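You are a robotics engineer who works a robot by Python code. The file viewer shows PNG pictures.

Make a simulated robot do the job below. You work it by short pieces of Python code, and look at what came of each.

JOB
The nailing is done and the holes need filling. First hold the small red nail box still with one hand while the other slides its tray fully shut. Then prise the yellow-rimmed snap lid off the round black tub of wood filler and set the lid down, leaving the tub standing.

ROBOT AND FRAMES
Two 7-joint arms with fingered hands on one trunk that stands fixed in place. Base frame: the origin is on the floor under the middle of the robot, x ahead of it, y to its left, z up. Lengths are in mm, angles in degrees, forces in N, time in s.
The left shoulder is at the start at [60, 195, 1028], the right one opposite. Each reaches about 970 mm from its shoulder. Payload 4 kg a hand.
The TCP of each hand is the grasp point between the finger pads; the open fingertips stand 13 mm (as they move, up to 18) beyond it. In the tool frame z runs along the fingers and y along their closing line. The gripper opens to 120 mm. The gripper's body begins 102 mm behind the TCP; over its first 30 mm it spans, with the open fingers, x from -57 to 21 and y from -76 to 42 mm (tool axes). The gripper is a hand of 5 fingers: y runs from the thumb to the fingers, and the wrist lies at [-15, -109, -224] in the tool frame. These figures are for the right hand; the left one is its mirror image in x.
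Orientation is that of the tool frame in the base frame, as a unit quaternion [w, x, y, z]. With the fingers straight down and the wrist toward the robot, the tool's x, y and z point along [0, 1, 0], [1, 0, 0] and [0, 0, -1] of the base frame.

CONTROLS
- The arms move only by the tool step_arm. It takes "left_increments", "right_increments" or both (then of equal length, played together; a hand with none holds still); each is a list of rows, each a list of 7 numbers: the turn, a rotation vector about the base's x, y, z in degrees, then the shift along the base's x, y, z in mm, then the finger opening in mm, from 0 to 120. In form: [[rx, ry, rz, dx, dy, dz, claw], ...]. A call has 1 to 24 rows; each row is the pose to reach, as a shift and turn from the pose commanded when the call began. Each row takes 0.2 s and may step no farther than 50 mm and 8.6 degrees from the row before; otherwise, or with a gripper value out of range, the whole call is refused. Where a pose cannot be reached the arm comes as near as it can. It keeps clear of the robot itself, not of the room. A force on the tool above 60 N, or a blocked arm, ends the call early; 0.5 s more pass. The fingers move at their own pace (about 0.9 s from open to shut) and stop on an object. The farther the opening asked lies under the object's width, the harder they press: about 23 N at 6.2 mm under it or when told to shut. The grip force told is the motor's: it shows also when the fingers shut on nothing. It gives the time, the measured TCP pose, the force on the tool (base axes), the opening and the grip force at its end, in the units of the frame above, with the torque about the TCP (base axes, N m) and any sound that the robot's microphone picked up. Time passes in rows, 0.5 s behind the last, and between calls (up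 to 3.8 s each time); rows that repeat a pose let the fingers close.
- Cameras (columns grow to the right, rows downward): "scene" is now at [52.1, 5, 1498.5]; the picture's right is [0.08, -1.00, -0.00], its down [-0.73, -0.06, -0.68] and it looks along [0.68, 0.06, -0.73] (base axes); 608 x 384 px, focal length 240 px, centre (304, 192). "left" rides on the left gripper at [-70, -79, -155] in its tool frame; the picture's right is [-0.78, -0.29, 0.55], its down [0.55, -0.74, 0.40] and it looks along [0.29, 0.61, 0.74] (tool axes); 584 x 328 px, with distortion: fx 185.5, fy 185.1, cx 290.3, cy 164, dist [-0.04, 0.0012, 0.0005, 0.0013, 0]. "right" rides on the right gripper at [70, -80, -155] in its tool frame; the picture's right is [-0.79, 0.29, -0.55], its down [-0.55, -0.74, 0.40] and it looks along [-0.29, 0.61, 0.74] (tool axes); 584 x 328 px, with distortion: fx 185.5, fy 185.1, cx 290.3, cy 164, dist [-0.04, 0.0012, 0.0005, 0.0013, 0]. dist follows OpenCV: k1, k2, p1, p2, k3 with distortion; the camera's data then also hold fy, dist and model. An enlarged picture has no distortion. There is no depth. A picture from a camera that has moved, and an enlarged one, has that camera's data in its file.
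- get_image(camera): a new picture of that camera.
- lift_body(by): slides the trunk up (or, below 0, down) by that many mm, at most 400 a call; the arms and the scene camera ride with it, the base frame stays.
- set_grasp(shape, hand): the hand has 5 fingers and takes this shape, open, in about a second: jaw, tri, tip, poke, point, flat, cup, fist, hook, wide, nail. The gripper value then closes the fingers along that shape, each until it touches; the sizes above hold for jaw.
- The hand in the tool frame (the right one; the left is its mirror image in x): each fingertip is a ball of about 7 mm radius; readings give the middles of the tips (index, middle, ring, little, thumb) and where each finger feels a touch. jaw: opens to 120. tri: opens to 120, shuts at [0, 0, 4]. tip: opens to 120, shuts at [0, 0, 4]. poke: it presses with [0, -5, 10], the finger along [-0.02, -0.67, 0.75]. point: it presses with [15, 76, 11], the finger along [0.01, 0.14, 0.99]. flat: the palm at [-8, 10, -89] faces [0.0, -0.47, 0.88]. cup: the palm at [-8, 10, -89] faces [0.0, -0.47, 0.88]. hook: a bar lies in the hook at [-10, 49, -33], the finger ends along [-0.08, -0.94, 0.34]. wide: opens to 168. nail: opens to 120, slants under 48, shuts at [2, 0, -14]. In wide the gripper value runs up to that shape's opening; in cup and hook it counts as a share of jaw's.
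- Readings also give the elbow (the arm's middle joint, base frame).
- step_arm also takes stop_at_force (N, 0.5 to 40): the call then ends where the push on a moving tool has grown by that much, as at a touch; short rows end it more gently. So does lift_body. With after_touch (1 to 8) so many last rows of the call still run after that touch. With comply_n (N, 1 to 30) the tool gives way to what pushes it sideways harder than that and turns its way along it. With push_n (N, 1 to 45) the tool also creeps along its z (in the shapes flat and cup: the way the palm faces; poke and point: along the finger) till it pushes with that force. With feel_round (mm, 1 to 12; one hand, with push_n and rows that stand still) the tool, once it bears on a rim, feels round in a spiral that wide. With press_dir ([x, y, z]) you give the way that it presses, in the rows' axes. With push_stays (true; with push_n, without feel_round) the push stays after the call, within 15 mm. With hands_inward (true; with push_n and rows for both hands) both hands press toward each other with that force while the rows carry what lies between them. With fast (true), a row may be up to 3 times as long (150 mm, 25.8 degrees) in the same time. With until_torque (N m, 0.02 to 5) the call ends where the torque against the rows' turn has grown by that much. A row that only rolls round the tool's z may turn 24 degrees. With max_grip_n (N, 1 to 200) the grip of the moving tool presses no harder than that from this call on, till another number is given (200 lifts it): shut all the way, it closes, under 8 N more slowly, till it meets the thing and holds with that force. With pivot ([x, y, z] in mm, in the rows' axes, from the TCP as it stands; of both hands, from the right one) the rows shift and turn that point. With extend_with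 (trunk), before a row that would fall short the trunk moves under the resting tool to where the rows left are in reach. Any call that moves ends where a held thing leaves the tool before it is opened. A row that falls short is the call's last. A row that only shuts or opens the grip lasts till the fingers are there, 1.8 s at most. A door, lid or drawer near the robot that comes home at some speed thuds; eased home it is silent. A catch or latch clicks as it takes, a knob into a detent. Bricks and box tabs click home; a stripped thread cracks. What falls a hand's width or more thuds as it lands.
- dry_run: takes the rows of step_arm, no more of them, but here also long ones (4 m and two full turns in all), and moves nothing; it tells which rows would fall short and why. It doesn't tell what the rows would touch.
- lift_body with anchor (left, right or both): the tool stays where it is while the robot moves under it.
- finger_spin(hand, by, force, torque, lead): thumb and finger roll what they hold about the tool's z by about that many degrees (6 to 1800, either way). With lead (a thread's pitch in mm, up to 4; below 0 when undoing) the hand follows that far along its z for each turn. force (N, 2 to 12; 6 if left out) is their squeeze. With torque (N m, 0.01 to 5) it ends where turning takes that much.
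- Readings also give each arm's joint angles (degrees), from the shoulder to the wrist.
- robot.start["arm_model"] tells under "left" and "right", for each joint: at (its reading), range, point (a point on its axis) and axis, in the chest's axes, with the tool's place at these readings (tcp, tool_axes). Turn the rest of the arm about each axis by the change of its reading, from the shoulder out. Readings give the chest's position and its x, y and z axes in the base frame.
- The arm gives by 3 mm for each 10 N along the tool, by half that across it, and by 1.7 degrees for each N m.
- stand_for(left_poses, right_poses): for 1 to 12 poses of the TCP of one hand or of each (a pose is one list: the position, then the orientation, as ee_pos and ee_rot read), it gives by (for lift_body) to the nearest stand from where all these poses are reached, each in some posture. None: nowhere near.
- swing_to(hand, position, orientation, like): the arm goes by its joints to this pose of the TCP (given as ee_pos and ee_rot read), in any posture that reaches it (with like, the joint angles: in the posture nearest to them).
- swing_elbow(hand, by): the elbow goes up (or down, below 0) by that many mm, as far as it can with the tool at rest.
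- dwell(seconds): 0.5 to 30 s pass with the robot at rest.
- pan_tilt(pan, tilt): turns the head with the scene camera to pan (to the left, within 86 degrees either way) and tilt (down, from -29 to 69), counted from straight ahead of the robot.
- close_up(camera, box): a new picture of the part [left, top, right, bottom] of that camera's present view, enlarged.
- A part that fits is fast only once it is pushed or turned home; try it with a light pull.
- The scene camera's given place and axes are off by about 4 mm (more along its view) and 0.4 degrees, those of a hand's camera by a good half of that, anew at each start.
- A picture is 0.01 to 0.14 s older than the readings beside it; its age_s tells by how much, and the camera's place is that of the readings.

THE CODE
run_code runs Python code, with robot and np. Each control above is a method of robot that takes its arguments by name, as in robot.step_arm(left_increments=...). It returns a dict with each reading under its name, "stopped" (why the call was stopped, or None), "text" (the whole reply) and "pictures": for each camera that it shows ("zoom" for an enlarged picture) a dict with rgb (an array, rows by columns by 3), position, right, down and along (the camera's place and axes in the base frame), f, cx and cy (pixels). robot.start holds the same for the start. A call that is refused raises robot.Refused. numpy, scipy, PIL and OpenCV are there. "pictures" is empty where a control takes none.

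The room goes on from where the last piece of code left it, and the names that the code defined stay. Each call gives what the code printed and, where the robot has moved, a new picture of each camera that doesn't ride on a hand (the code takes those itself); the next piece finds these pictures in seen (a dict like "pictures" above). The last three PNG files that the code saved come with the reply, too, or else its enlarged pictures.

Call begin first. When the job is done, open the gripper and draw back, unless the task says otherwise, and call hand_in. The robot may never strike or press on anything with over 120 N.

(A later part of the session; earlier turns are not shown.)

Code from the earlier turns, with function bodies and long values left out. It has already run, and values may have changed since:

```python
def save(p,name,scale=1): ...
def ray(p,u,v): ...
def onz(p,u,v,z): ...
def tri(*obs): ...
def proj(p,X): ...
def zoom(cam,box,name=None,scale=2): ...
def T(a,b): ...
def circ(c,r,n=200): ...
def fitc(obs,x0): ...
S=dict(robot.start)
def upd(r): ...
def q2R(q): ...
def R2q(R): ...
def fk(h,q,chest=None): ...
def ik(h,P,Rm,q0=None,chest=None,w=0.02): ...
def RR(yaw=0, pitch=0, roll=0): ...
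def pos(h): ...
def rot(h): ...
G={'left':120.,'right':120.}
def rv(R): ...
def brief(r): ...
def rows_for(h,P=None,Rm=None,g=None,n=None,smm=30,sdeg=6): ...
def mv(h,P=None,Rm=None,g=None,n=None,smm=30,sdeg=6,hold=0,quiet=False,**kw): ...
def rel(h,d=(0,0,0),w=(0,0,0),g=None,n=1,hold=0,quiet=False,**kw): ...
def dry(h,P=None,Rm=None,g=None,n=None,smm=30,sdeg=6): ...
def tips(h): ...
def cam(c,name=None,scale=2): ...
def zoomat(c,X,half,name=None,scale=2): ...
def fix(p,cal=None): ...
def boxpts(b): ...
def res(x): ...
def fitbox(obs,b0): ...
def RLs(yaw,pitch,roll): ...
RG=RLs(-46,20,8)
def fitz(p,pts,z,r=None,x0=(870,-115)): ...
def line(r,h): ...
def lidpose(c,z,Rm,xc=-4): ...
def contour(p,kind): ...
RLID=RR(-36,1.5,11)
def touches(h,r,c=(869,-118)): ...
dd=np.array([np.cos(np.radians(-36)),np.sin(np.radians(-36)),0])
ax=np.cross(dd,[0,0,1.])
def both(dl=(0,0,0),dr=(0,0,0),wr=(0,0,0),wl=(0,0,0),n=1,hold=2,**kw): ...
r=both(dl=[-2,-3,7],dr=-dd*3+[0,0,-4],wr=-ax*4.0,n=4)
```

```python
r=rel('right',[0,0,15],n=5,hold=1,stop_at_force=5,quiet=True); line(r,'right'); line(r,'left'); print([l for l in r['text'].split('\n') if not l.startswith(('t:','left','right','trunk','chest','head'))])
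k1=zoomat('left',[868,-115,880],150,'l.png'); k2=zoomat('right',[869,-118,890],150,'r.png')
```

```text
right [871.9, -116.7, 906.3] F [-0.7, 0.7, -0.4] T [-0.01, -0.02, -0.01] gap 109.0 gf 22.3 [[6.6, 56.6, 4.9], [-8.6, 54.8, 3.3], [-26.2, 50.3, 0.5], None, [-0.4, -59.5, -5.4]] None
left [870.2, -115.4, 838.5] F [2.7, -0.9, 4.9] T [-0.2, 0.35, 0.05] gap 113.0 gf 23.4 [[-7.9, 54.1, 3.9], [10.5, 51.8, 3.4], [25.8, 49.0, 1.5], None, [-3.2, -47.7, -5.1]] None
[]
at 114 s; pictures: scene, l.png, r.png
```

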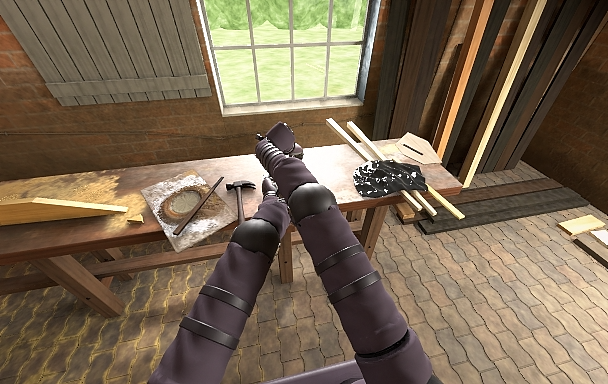

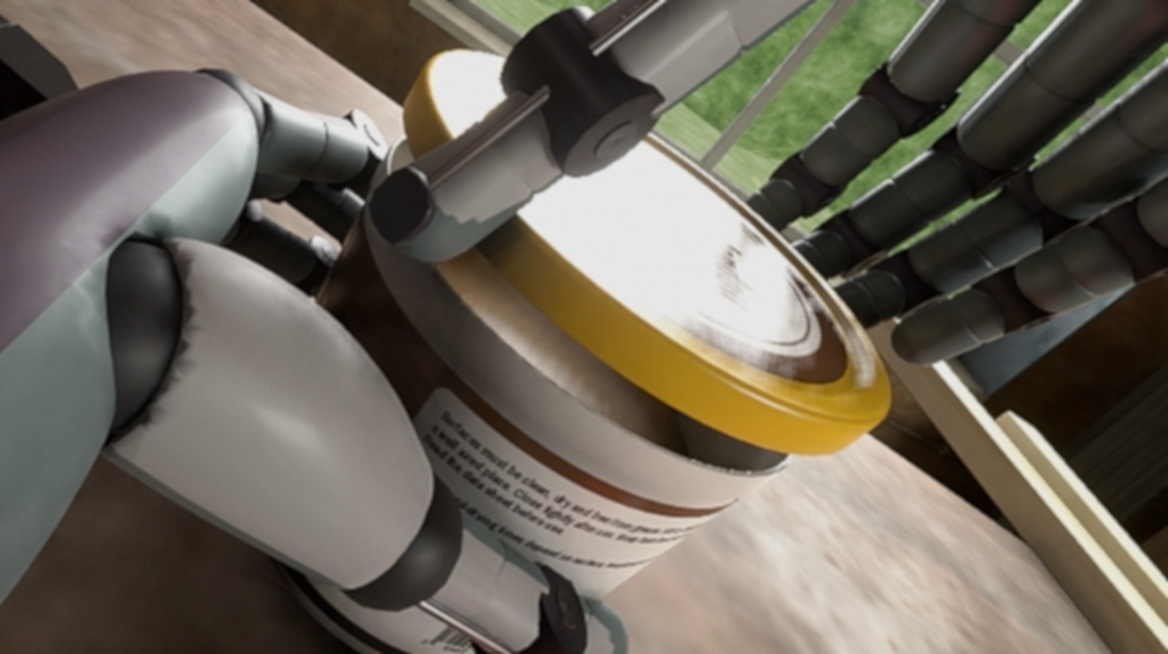

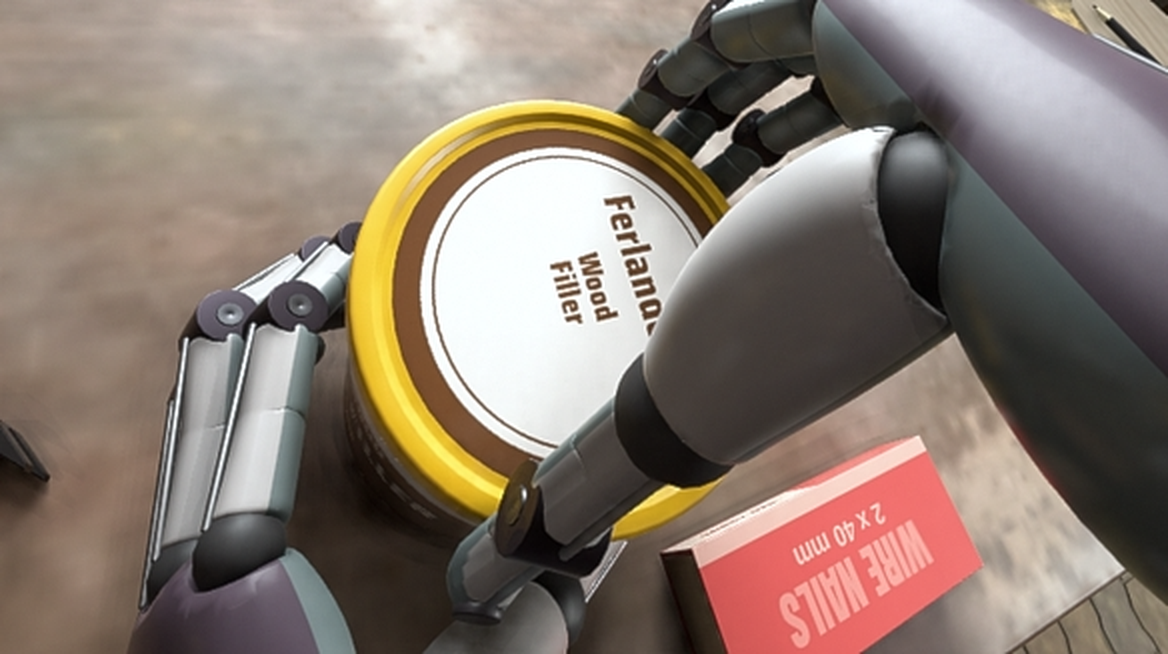

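```python
RSET=RR(-42,2,9)
PS=lidpose((876,-305),840,RSET); print(PS)
dry('right',PS,RSET); dry('right',PS+[0,0,-28],RSET)
r=rel('right',[-3,-10,18],n=3,quiet=True)
r=mv('right',[PS[0]-5,PS[1],915],RSET,smm=18,quiet=True); line(r,'right')
if not r['stopped']:
    r=mv('right',PS,RSET,smm=12,stop_at_force=4,hold=1)
print(tips('right').round(1))
k2=zoomat('right',[860,-290,820],190,'r.png'); k1=zoomat('left',[876,-250,830],120,'l.png')
```

```text
[ 878.18665653 -302.38892421  840.        ]
every row is in reach
right fingertips at the last pose, as now bent (base frame): [[927.0, -339.0, 838.0], [916.0, -351.0, 835.0], [901.0, -360.0, 837.0], [890.0, -373.0, 850.0], [829.0, -258.0, 837.0]]
every row is in reach
right fingertips at the last pose, as now bent (base frame): [[927.0, -339.0, 810.0], [916.0, -351.0, 807.0], [901.0, -360.0, 809.0], [890.0, -373.0, 822.0], [829.0, -258.0, 809.0]]
right [873.9, -304.3, 914.5] F [0.4, 0.4, -0.5] T [-0.02, 0.02, -0.01] gap 106.6 gf 22.8 [[5.3, 56.3, 4.6], [-9.2, 54.8, 3.1], [-25.4, 50.8, -0.2], None, [0.5, -59.4, 0.5]] None
t 118.7 stopped: stopped in row 1 (right hand): the held thing left the tool; the commanded pose is now the measured one
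  left [873.0, -115.0, 838.5] [0.541, 0.364, 0.733, -0.195] F [1.2, -1.3, 2.4] T [-0.21, 0.29, 0.1] gap 100.4 gf 22.7 q [-37.1, 82.9, -30.4, 59.2, 37.0, -28.2, 56.7] el [356.2, 16.0, 1106.4]
  right [873.7, -304.1, 914.0] [-0.015, 0.91, 0.406, 0.079] F [0.1, -0.8, 0.9] T [0.03, -0.02, 0.01] gap 78.6 gf 22.9 q [-10.1, 65.3, -25.4, 40.2, -24.3, 43.3, 57.7] el [391.7, -194.6, 1148.4]
  > left_touch: [[-8.0, 54.3, 3.1], [10.3, 51.3, 4.2], [25.1, 48.2, 1.6], -, [-1.6, -49.7, 0.7]]
  > right joints allow a turn about the tool's z of: [10.0, -60.0]
  > chest position: [2.5, -1.1, 1023.9]
  > stopped in row 1 (right hand): the held thing left the tool; the commanded pose is now the measured one
[[ 908.2 -327.   911.9]
 [ 899.3 -340.6  910.2]
 [ 891.3 -356.   911.9]
 [ 881.7 -370.7  924.4]
 [ 842.  -274.5  907.3]]
at 119 s; pictures: scene, r.png, l.png
```

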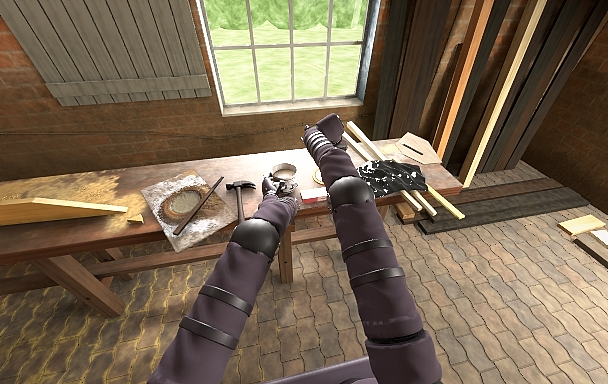

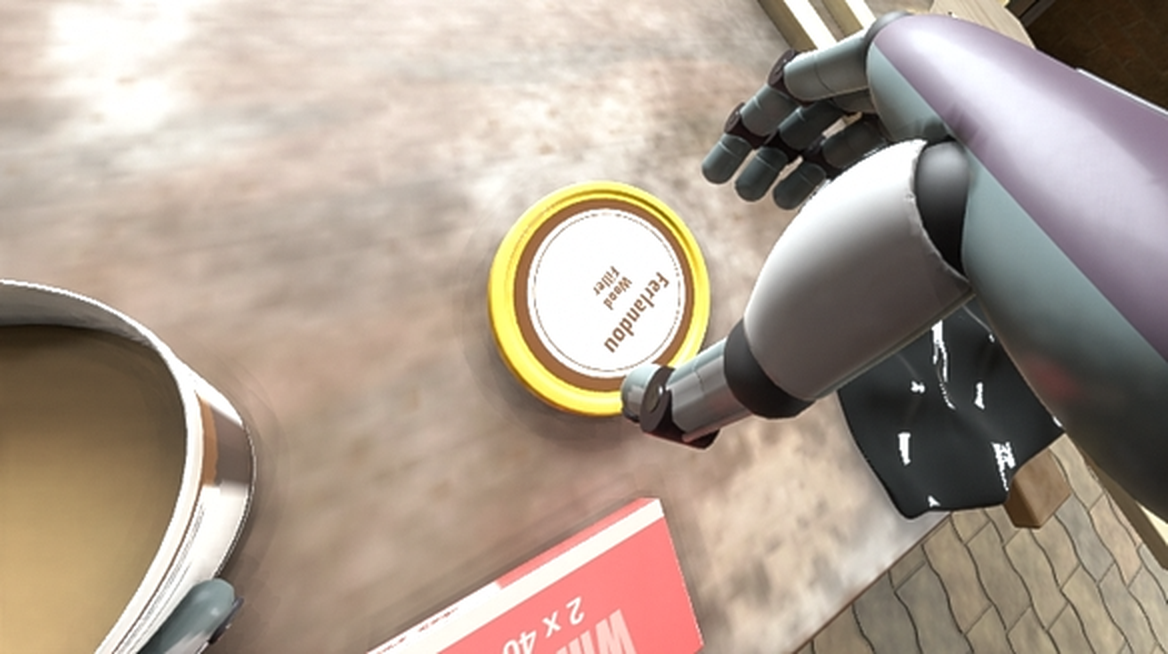

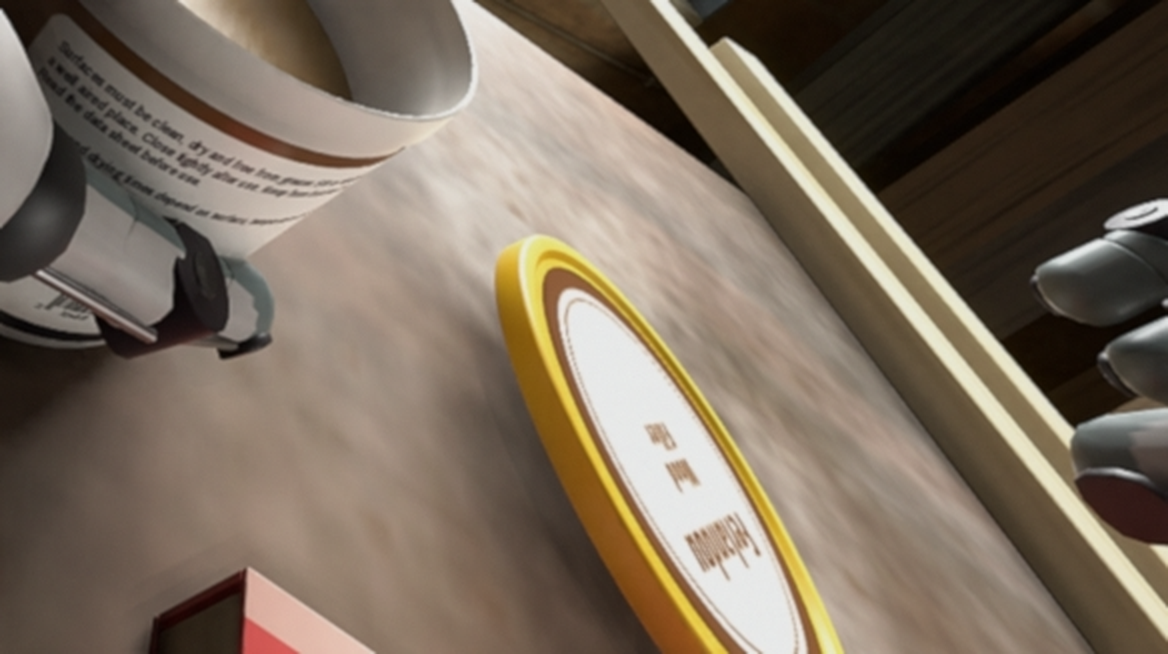

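```python
r=upd(robot.dwell(seconds=3)); print([l for l in r['text'].split('\n') if not l.startswith(('t:','left','right','trunk','chest','head'))])
k2=zoomat('right',[880,-300,810],110,'r.png'); k1=zoomat('left',[876,-290,810],120,'l.png')
```

```text
[]
at 122 s; pictures: scene, r.png, l.png
```

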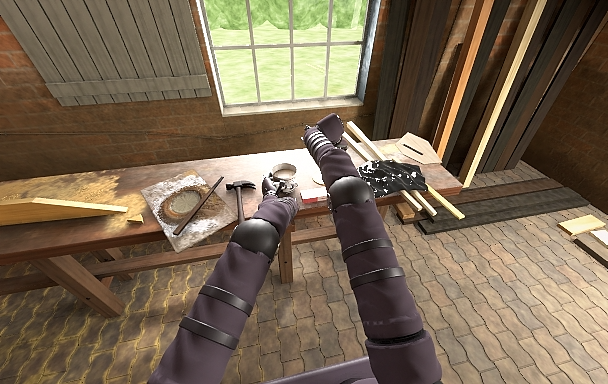

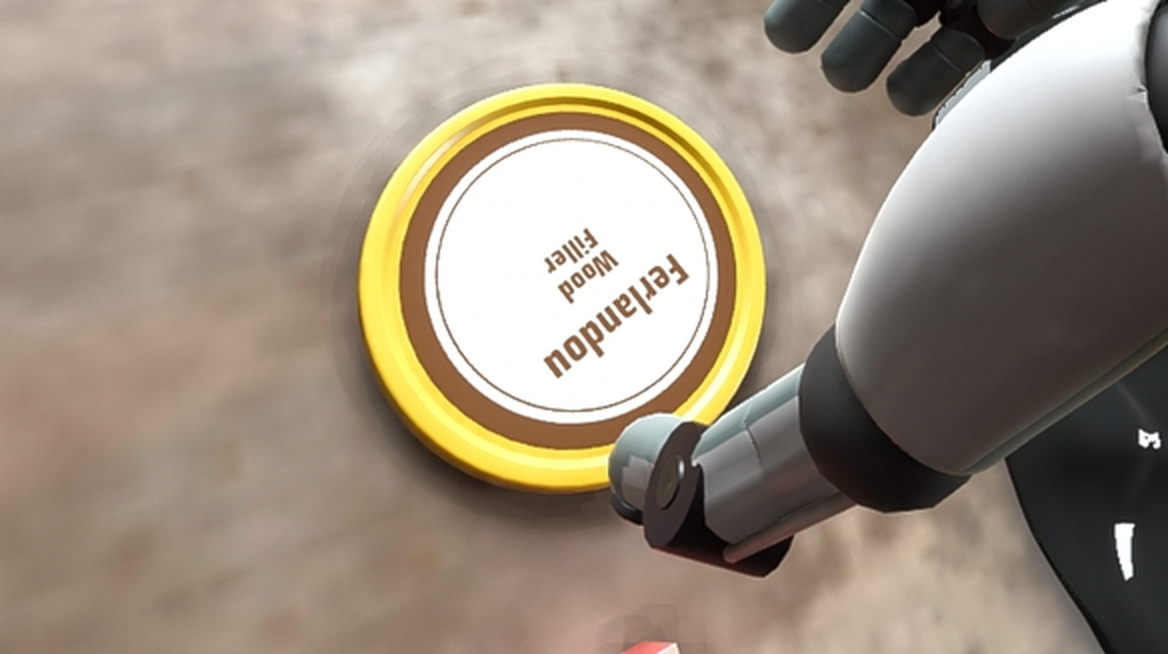

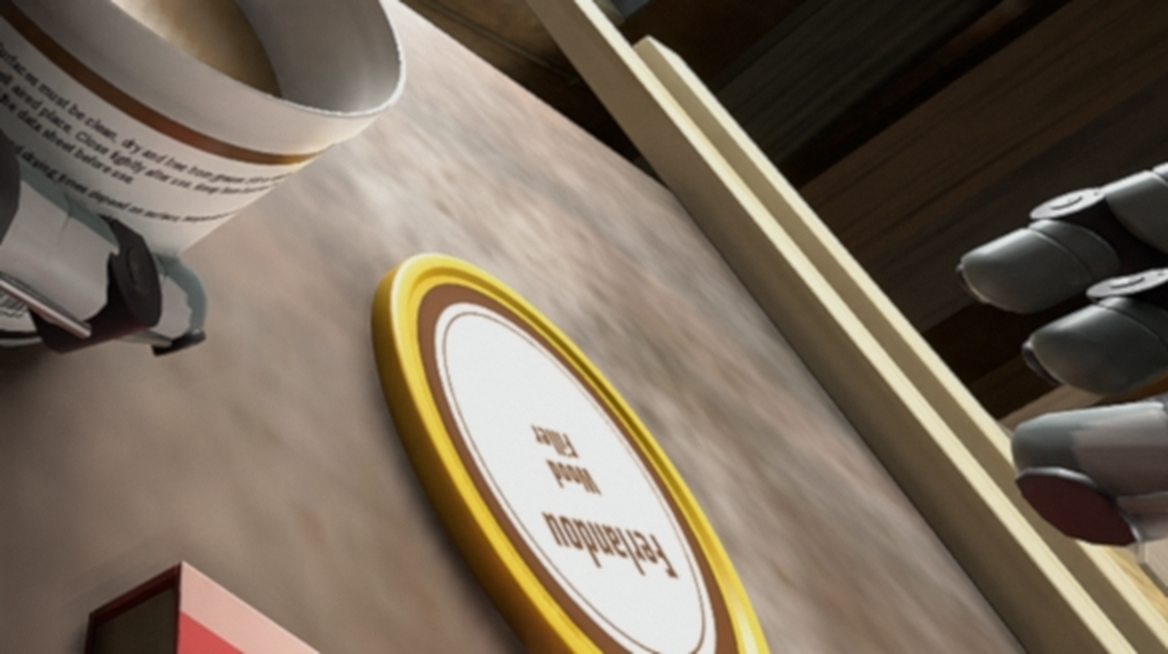

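```python
w=[(425,275),(440,205),(495,150),(575,130),(650,148),(705,205),(718,270),(700,340),(650,400),(570,423),(490,402),(440,345)]
print(fitz(k2,w,808,None,(880,-300)),fitz(k2,w,808,42.3,(880,-300)))
print(tri((fix(k2),677/2,256/2),(fix(k1),677/2,578/2)))
c,_=fitz(k2,w,808,None,(880,-300)); LC=c[:2]
for yaw,pitch,roll in[(-42,2,9),(-46,2,12),(-48,3,14),(-52,3,17)]:
    Rm=RR(yaw,pitch,roll); P=lidpose(LC,813,Rm); print(yaw,pitch,roll,P.round(),ik('right',P,Rm))
for u_,v in[(1006,460),(1040,560),(1096,650)]: print('sheet',onz(fix(k2),u_/2,v/2,801).round())
```

```text
(array([ 891.6, -303.7,   41.8]), array([-0.4,  0.3, -0.4, -0.9,  0.6,  1.1, -0.3, -1. , -0. , -0. ,  0.6,
        0.2])) (array([ 891.6, -303.8,   55. ]), array([-0.8, -0.2, -0.9, -1.4,  0.1,  0.6, -0.8, -1.5, -0.5, -0.5,  0.2,
       -0.2]))
(array([ 884. , -331.3,  811.2]), [1.2, 1.2])
-42 2 9 [ 894. -301.  813.] (array([ -2.3,  80.4, -18. ,  24.1, -30.7,  43.8,  60.1]), 0.0, 0.0)
-46 2 12 [ 894. -301.  813.] (array([ -4.8,  78.2, -24.8,  30.6, -25.8,  39.7,  66.3]), 0.0, 0.0)
-48 3 14 [ 894. -302.  813.] (array([ -7.4,  76.6, -29.9,  36.8, -23.8,  35.1,  71.3]), 0.0, 0.0)
-52 3 17 [ 894. -302.  813.] (array([ -9.4,  76.2, -34. ,  40.6, -21.7,  32.4,  77.6]), 0.0, 0.0)
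sheet [ 794. -419.  801.]
sheet [ 765. -415.  801.]
sheet [ 738. -421.  801.]
at 122 s; pictures: none, as the robot has not moved
```

```python
RSET=RR(-46,2.5,11)
PS=lidpose(LC,813,RSET)
rel('right',g=130,hold=3,quiet=True)
r=mv('right',PS+[0,0,25],RSET,smm=14,hold=1,stop_at_force=4,quiet=True); line(r,'right')
print(tips('right').round(1),np.hypot(*(tips('right')[:,:2]-LC).T).round(1))
k2=zoomat('right',[891,-303,810],150,'r0.png')
if not r['stopped']:
    r=mv('right',PS+[0,0,-2],RSET,smm=2.5,stop_at_force=2.5)
print(tips('right').round(1),np.hypot(*(tips('right')[:,:2]-LC).T).round(1)); touches('right',r,LC)
k2=zoomat('right',[891,-303,810],150,'r.png'); k1=zoomat('left',[885,-300,815],110,'l.png')
```

```text
right [893.7, -299.9, 837.1] F [0.0, 0.0, -0.4] T [0.03, -0.01, -0.02] gap 130.1 gf 0.0 None None
[[ 947.8 -348.5  838.9]
 [ 936.  -358.5  836.5]
 [ 924.2 -372.   838.5]
 [ 909.  -385.7  851. ]
 [ 844.  -247.6  835.1]] [71.9 70.5 75.7 83.8 73.6]
t 130.4 stopped: None
  left [873.2, -114.7, 838.3] [0.54, 0.367, 0.732, -0.193] F [2.1, 0.4, 2.3] T [-0.05, 0.08, 0.01] gap 100.4 gf 23.0 q [-37.0, 83.0, -30.4, 59.2, 36.4, -28.6, 56.8] el [354.6, 10.1, 1103.3]
  right [892.2, -301.4, 811.1] [-0.013, 0.923, 0.373, 0.095] F [0.2, 0.0, 0.2] T [0.03, 0.02, 0.01] gap 130.1 gf 0.1 q [-6.3, 77.5, -27.2, 32.9, -25.7, 39.0, 67.1] el [413.2, -188.2, 1072.4]
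  > left_touch: [[-7.9, 52.5, 4.9], [10.0, 50.7, 4.7], [26.7, 47.9, 2.6], -, [-3.0, -49.5, -0.8]]
  > right joints allow a turn about the tool's z of: [0.0, -60.0]
  > chest position: [2.6, -1.1, 1024.0]
[[ 946.5 -349.8  813.2]
 [ 934.7 -359.8  811. ]
 [ 922.9 -373.4  813.1]
 [ 907.8 -387.   825.8]
 [ 842.3 -249.3  808.7]] [71.7 70.8 76.4 84.8 73.4]
at 130 s; pictures: scene, r0.png, r.png, l.png
```

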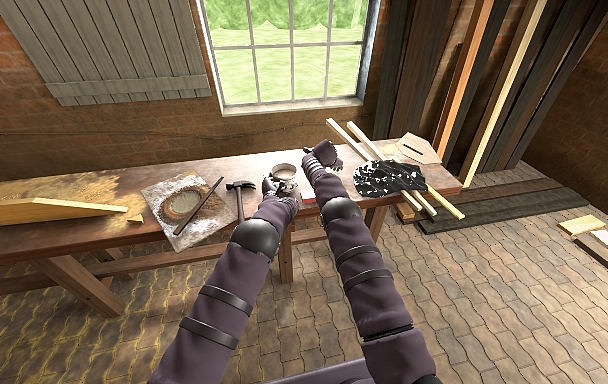

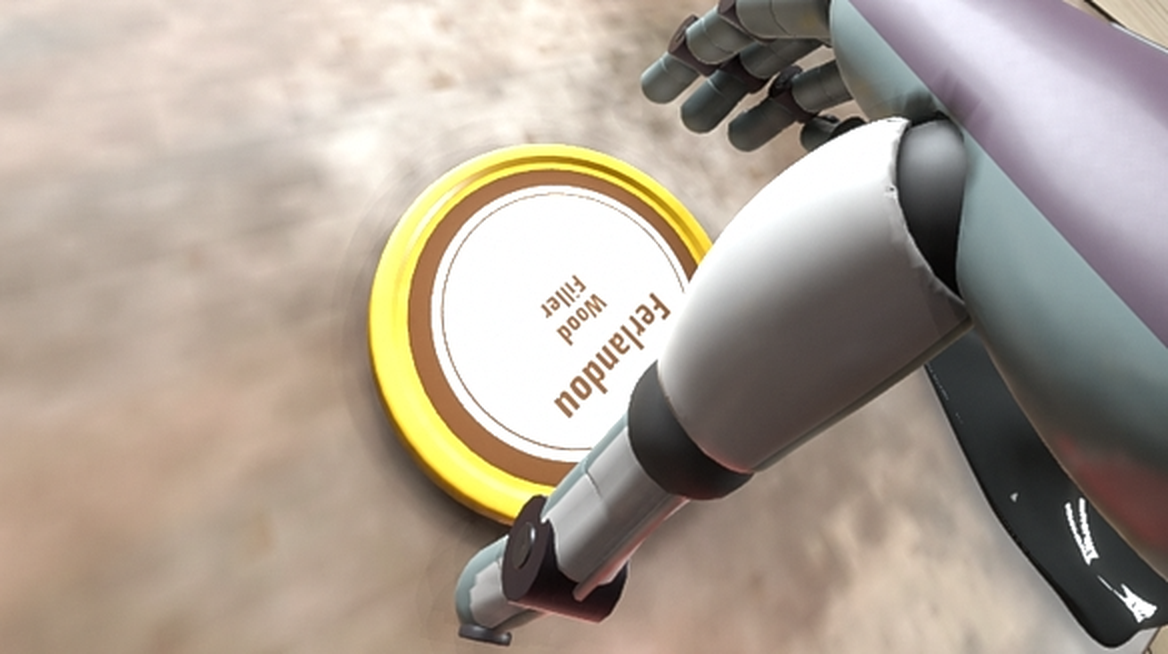

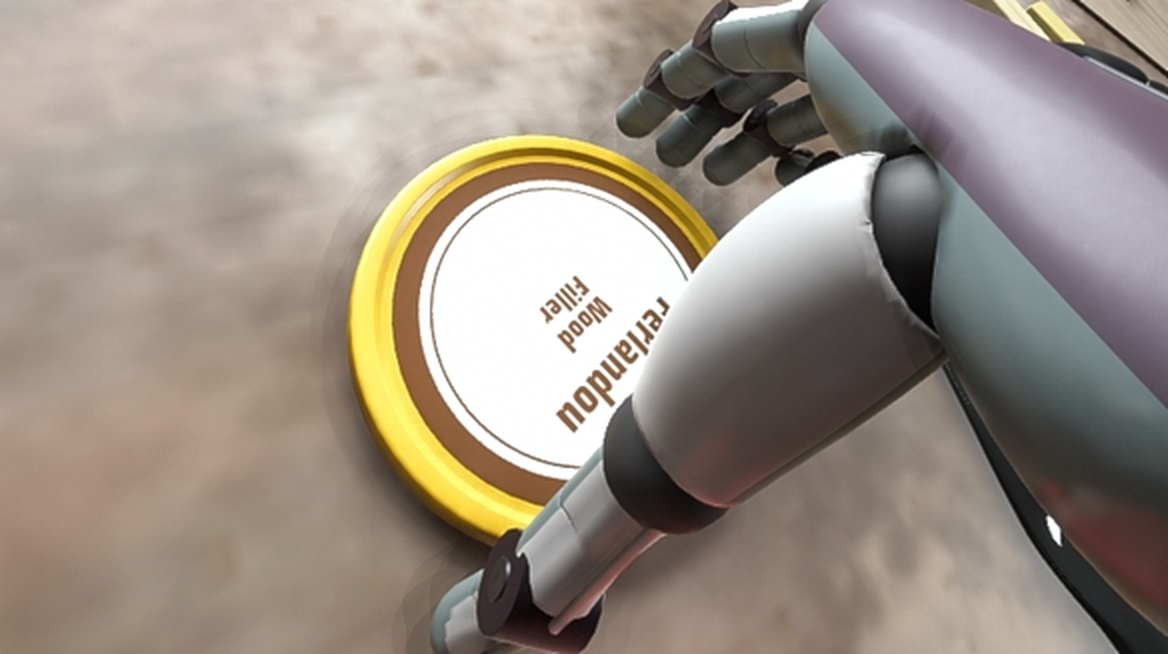

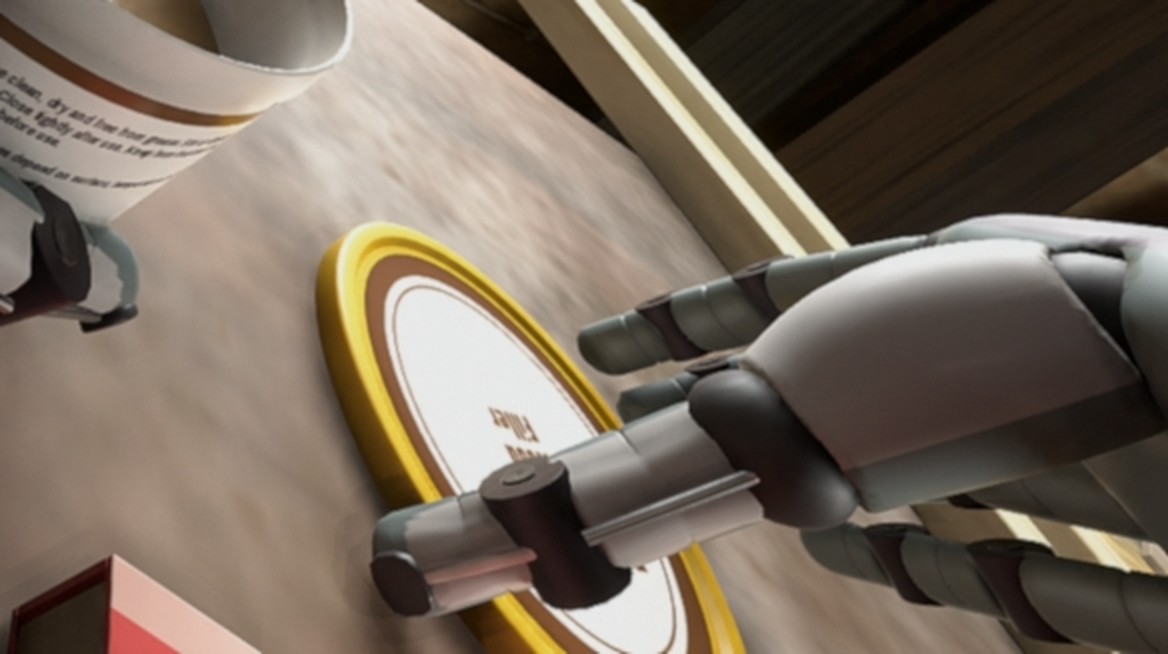

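```python
rel('right',g=119,hold=2,quiet=True,max_grip_n=6)
r=rel('right',g=100,hold=4,quiet=True); line(r,'right'); touches('right',r,LC); print(tips('right').round(1))
```

```text
right [891.9, -302.1, 812.3] F [0.03, -0.13, 2.57] T [0.06, 0.03, 0.01] gap 110.3 gf 6.4 [[4.7, 59.7, 6.4], [-10.5, 58.2, 3.9], [-25.3, 53.6, 0.9], None, [1.4, -56.7, 0.6]] None
  i [4.7, 59.7, 6.4] [ 937.4 -341.4  809.8] r 59.4
  m [-10.5, 58.2, 3.9] [ 925.3 -351.   809.4] r 58.1
  r [-25.3, 53.6, 0.9] [ 911.2 -358.1  809.3] r 57.8
  t [1.4, -56.7, 0.6] [ 853.9 -260.1  809.2] r 57.6
[[ 940.6 -343.3  810.7]
 [ 929.3 -355.1  809.2]
 [ 913.6 -364.   810.2]
 [ 900.5 -376.6  822.7]
 [ 848.1 -255.7  805.1]]
at 133 s; pictures: scene
```

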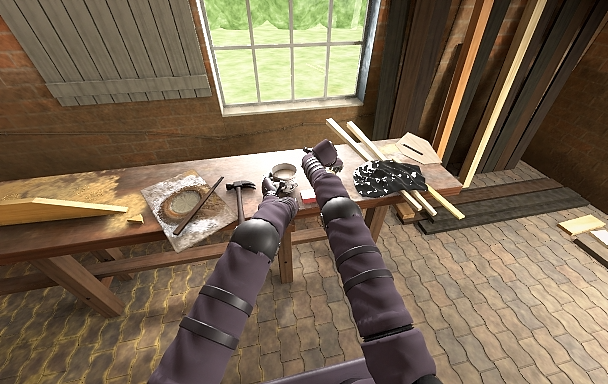

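```python
d2_=np.array([np.cos(np.radians(-46)),np.sin(np.radians(-46)),0]); ax2=np.cross(d2_,[0,0,1.])
rel('right',g=122,hold=2,quiet=True)
r=rel('right',[0,0,0.3],w=-ax2*1.8,n=3,hold=1,pivot=(-60*d2_).tolist(),quiet=True); line(r,'right'); print(tips('right').round(1))
r=rel('right',g=100,hold=5,quiet=True); line(r,'right'); touches('right',r,LC); print(tips('right').round(1))
```

```text
right [894.9, -301.1, 812.8] F [-0.2, 0.5, 3.6] T [-0.21, -0.11, -0.02] gap 114.3 gf 0.0 [None, [-15.3, 69.5, 12.5], None, None, None] None
[[ 946.1 -346.   811.2]
 [ 935.6 -356.7  808.5]
 [ 922.5 -370.   810. ]
 [ 910.4 -383.3  824.3]
 [ 848.8 -251.4  811.4]]
right [894.8, -301.2, 813.2] F [0.31, 0.11, 3.37] T [-0.12, -0.05, 0.02] gap 113.6 gf 5.8 [[5.2, 62.0, 5.4], [-12.5, 67.0, 10.3], None, None, [0.3, -54.6, 3.4]] None
  i [5.2, 62.0, 5.4] [ 942.1 -341.9  810.2] r 63.3
  m [-12.5, 67.0, 10.3] [ 933.7 -357.   802.2] r 67.9
  t [0.3, -54.6, 3.4] [ 857.9 -261.1  808.8] r 54.3
[[ 945.6 -344.4  811.2]
 [ 933.7 -356.   808.5]
 [ 918.8 -365.7  809.1]
 [ 905.8 -378.3  821.1]
 [ 852.1 -255.2  809. ]]
at 138 s; pictures: scene
```

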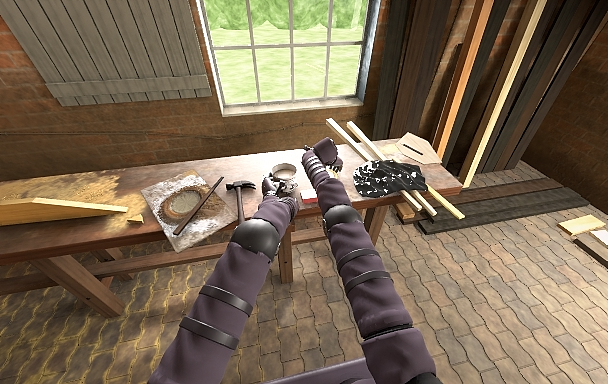

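```python
rel('right',g=122,hold=2,quiet=True)
r=rel('right',[0,0,0.8],w=ax2*1.6,n=3,hold=1,pivot=(60*d2_).tolist(),quiet=True); line(r,'right'); print(tips('right').round(1))
r=rel('right',g=100,hold=5,quiet=True); line(r,'right'); touches('right',r,LC); print(tips('right').round(1))
k1=zoomat('left',[885,-300,815],110,'l0.png')
r=rel('right',[-1,0,12],n=3,quiet=True); line(r,'right'); touches('right',r,LC)
k1=zoomat('left',[885,-300,815],110,'l.png')
```

```text
right [894.1, -302.9, 812.2] F [0.2, -1.1, 2.3] T [-0.08, -0.03, -0.01] gap 118.7 gf 0.1 [None, [-15.3, 66.9, 12.3], None, None, [-1.5, -64.9, 8.2]] None
[[ 945.6 -347.9  812.6]
 [ 932.9 -357.6  809. ]
 [ 920.8 -370.4  810.5]
 [ 905.4 -380.7  823.2]
 [ 850.  -255.5  806.8]]
right [893.9, -302.7, 812.7] F [0.27, -0.38, 3.06] T [-0.02, -0.03, 0.01] gap 110.6 gf 6.2 [[4.8, 58.1, 7.8], [-11.0, 59.6, 6.1], [-25.3, 53.8, 0.8], None, [2.4, -59.1, 0.9]] None
  i [4.8, 58.1, 7.8] [ 938.5 -340.8  808.5] r 59.8
  m [-11.0, 59.6, 6.1] [ 928.  -352.8  807.2] r 61.2
  r [-25.3, 53.8, 0.8] [ 913.1 -358.9  809.5] r 59.2
  t [2.4, -59.1, 0.9] [ 855.2 -258.1  809.7] r 58.4
[[ 941.9 -344.   811.5]
 [ 929.8 -355.4  808.3]
 [ 913.6 -363.4  809.8]
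 [ 899.8 -375.5  822. ]
 [ 850.6 -254.3  809.3]]
right [892.3, -302.0, 822.1] F [-0.6, 0.4, 0.3] T [0.03, -0.04, 0.02] gap 107.0 gf 6.0 [[3.8, 58.2, 10.5], [-10.0, 59.0, 5.7], [-25.2, 55.2, 0.9], None, [2.0, -57.1, 2.9]] None
  i [3.8, 58.2, 10.5] [ 936.6 -340.7  814.9] r 58.3
  m [-10.0, 59.0, 5.7] [ 926.6 -351.1  817.1] r 58.9
  r [-25.2, 55.2, 0.9] [ 912.4 -359.2  818.9] r 59.2
  t [2.0, -57.1, 2.9] [ 855.1 -258.8  817.2] r 57.9
at 144 s; pictures: scene, l0.png, l.png
```

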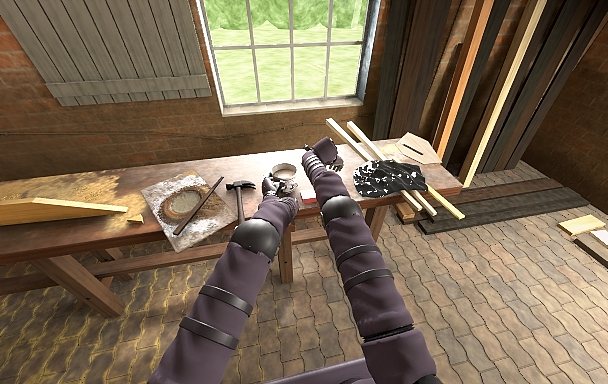

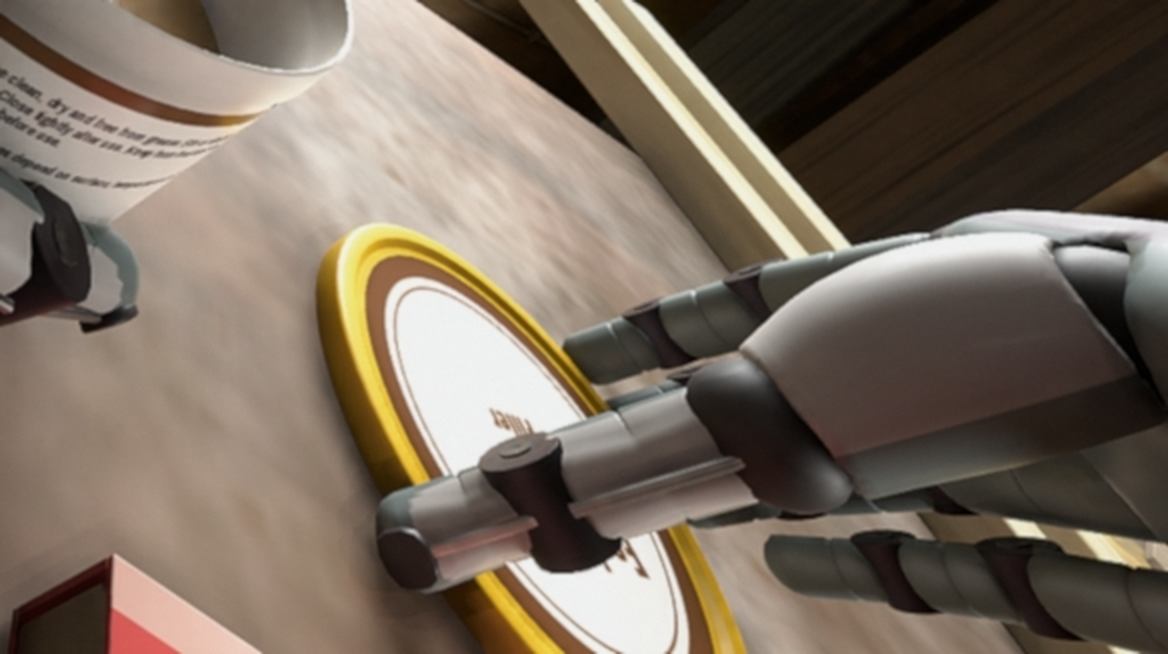

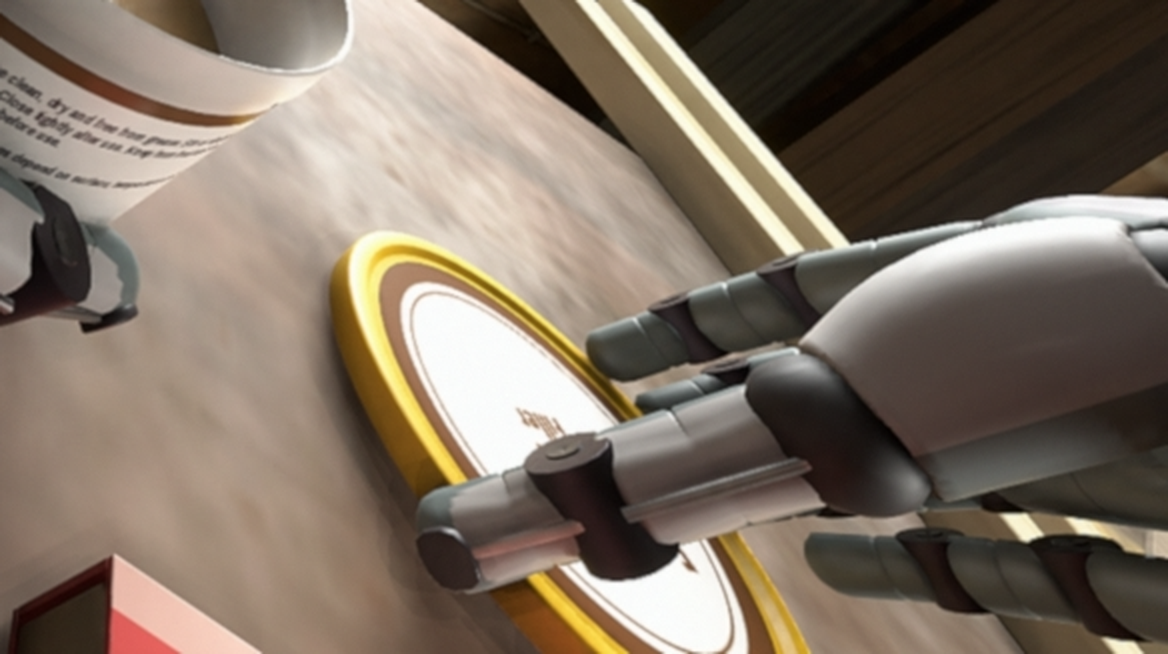

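```python
rows=[[0,0,0,0,0,z,100] for z in(4,7,7,4,0,-4,-7,-9.5,-11,-11)]
r=upd(robot.step_arm(right_increments=rows)); line(r,'right'); touches('right',r,LC); print([l for l in r['text'].split('\n') if not l.startswith(('t:','left','right','trunk','chest','head'))])
k1=zoomat('left',[885,-300,815],110,'l0.png')
r=rel('right',g=116,hold=1,quiet=True); r=rel('right',g=130,hold=2,quiet=True); line(r,'right')
r=rel('right',[-5,0,60],n=5,quiet=True); line(r,'right')
k2=zoomat('right',[891,-303,810],150,'r.png'); k1=zoomat('left',[885,-300,815],110,'l.png')
```

```text
right [893.9, -302.2, 815.8] F [-1.3, 0.7, 7.4] T [-0.37, -0.26, -0.05] gap 105.1 gf 5.9 [[2.6, 59.4, 12.0], [-11.8, 59.3, 8.1], [-26.8, 54.9, 5.0], None, [1.5, -56.0, 1.9]] None
  i [2.6, 59.4, 12.0] [ 938.6 -342.4  807.8] r 60.9
  m [-11.8, 59.3, 8.1] [ 927.7 -352.5  809. ] r 60.7
  r [-26.8, 54.9, 5.0] [ 913.5 -359.9  808.9] r 60.3
  t [1.5, -56.0, 1.9] [ 856.8 -260.4  811.1] r 55.5
[]
right [894.0, -301.7, 815.8] F [-0.45, -0.16, 0.66] T [0.03, -0.01, 0.03] gap 128.8 gf 0.0 None None
right [886.7, -303.6, 871.9] F [-0.6, 0.1, -0.5] T [0.0, 0.0, -0.04] gap 128.6 gf 0.0 None None
at 151 s; pictures: scene, l0.png, r.png, l.png
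```

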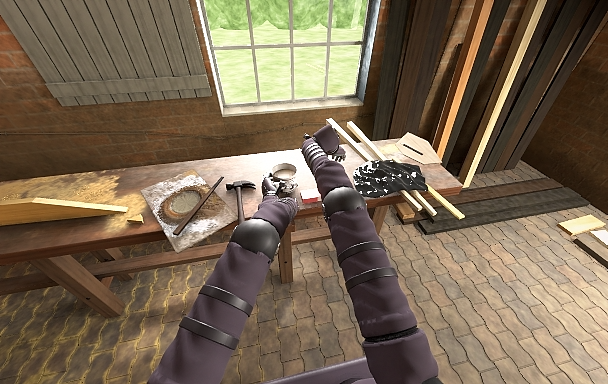

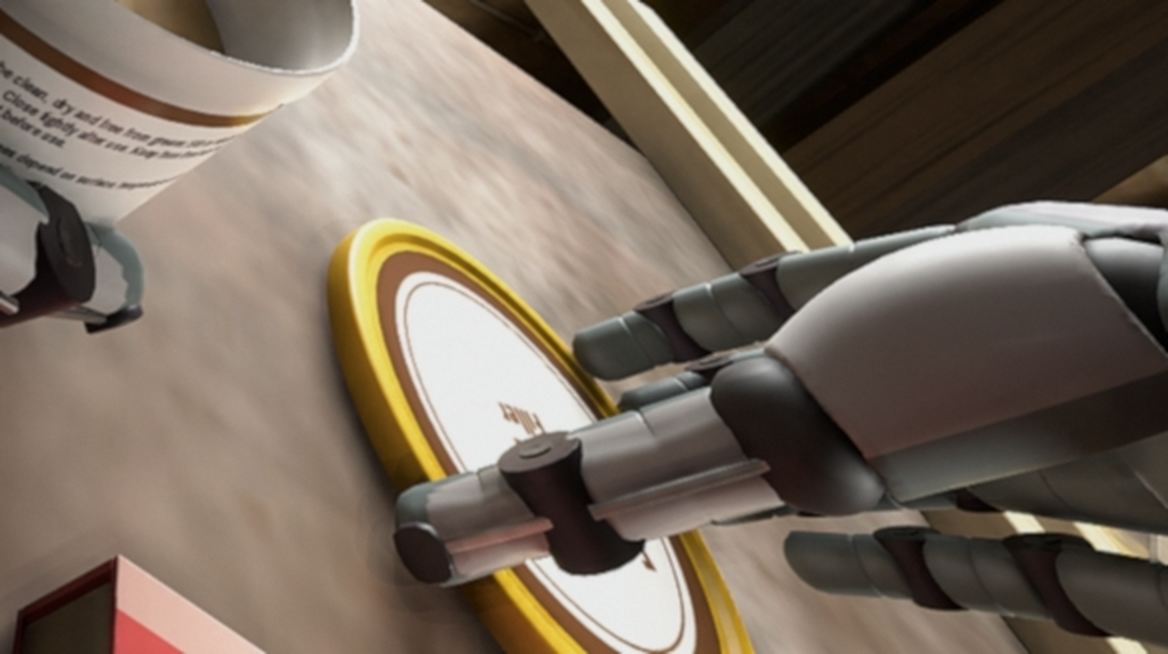

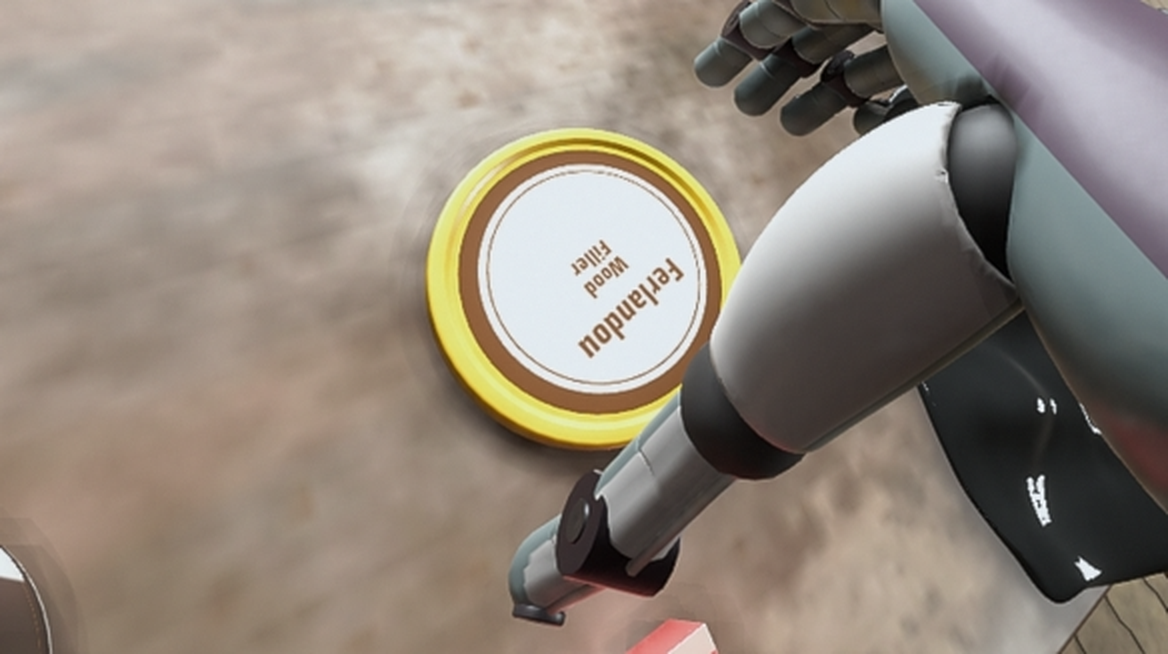

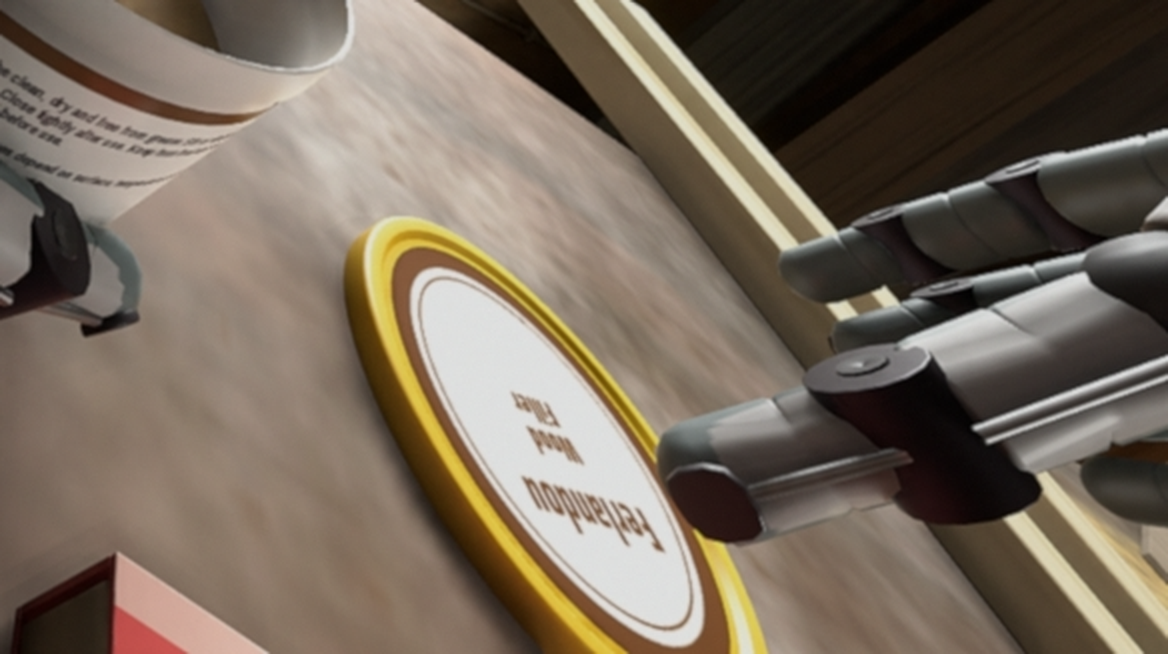

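```python
r=mv('right',[850,-330,950],RSET,smm=20,quiet=True)
r=mv('right',[740,-420,960],RR(0,15,20),smm=20,g=120,quiet=True); line(r,'right')
r=rel('left',[0,0,1.5],hold=1,quiet=True); line(r,'left')
rel('left',g=106,hold=2,quiet=True); r=rel('left',g=118,hold=2,quiet=True); line(r,'left')
r=mv('left',[872,-117,844],RG,n=2,hold=2,quiet=True); line(r,'left')
r=rel('left',g=90,hold=5,quiet=True,max_grip_n=12); line(r,'left')
h2=zoomat('right',[880,-120,850],110,'r.png')
```

```text
right [741.4, -417.8, 960.9] F [0.1, -0.6, 0.2] T [0.03, 0.0, 0.02] gap 122.9 gf 0.0 None None
left [870.7, -114.3, 838.7] F [2.0, 1.1, 1.8] T [-0.01, 0.06, 0.0] gap 101.3 gf 22.9 [[-8.6, 52.8, 4.2], [9.0, 50.2, 4.9], [25.5, 48.2, 1.7], None, [-3.3, -49.4, -3.2]] None
left [870.6, -114.8, 838.9] F [-0.38, -0.11, 0.1] T [0.0, 0.02, -0.03] gap 113.5 gf 0.1 None None
left [872.8, -116.5, 844.7] F [-0.05, -0.04, -0.46] T [-0.03, -0.01, -0.02] gap 113.5 gf 0.1 [None, None, None, None, [-3.5, -46.1, -19.0]] None
left [873.3, -116.3, 844.7] F [0.25, -0.25, -0.07] T [0.01, 0.02, 0.07] gap 101.7 gf 12.0 [[-7.1, 55.4, 3.8], [10.0, 51.5, 4.0], [25.9, 50.2, 0.6], None, [-1.2, -47.0, -18.7]] None
at 163 s; pictures: scene, r.png
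```

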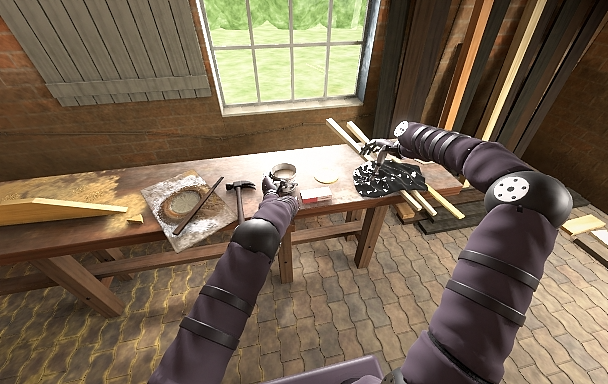

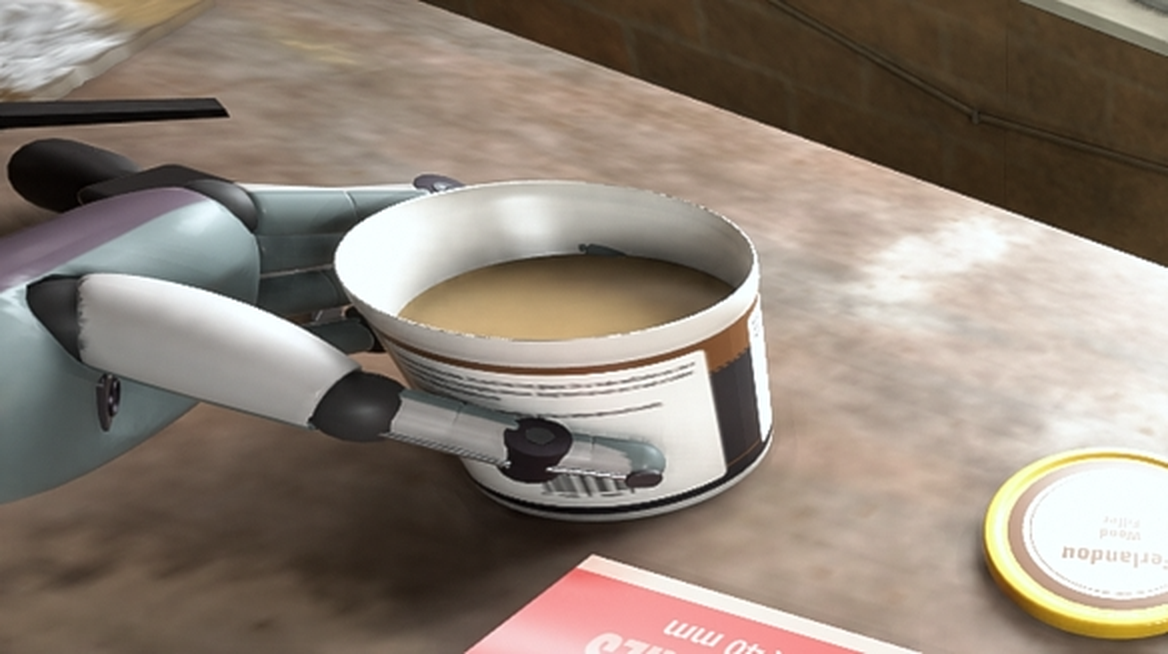

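```python
r=rel('left',[28,-5,0],n=7,stop_at_force=10,quiet=True); line(r,'left')
if not r['stopped']:
    r=rel('left',[28,-5,0],n=7,hold=2,stop_at_force=10,quiet=True); line(r,'left')
h2=zoomat('right',[920,-125,850],100,'r.png')
```

```text
left [899.9, -123.5, 844.9] F [-2.6, 0.3, -0.1] T [-0.04, 0.08, -0.03] gap 102.4 gf 11.8 [[-6.2, 52.9, 4.0], [11.1, 50.4, 3.7], [25.9, 49.1, 1.5], None, [-0.6, -47.9, -19.6]] None
left [928.0, -126.3, 843.9] F [-2.62, -0.32, 0.08] T [0.02, 0.04, 0.03] gap 104.6 gf 11.7 [[-7.3, 54.2, 3.3], [10.0, 50.7, 5.0], [26.1, 48.2, 0.6], None, [-1.9, -46.7, -19.7]] None
at 167 s; pictures: scene, r.png
```

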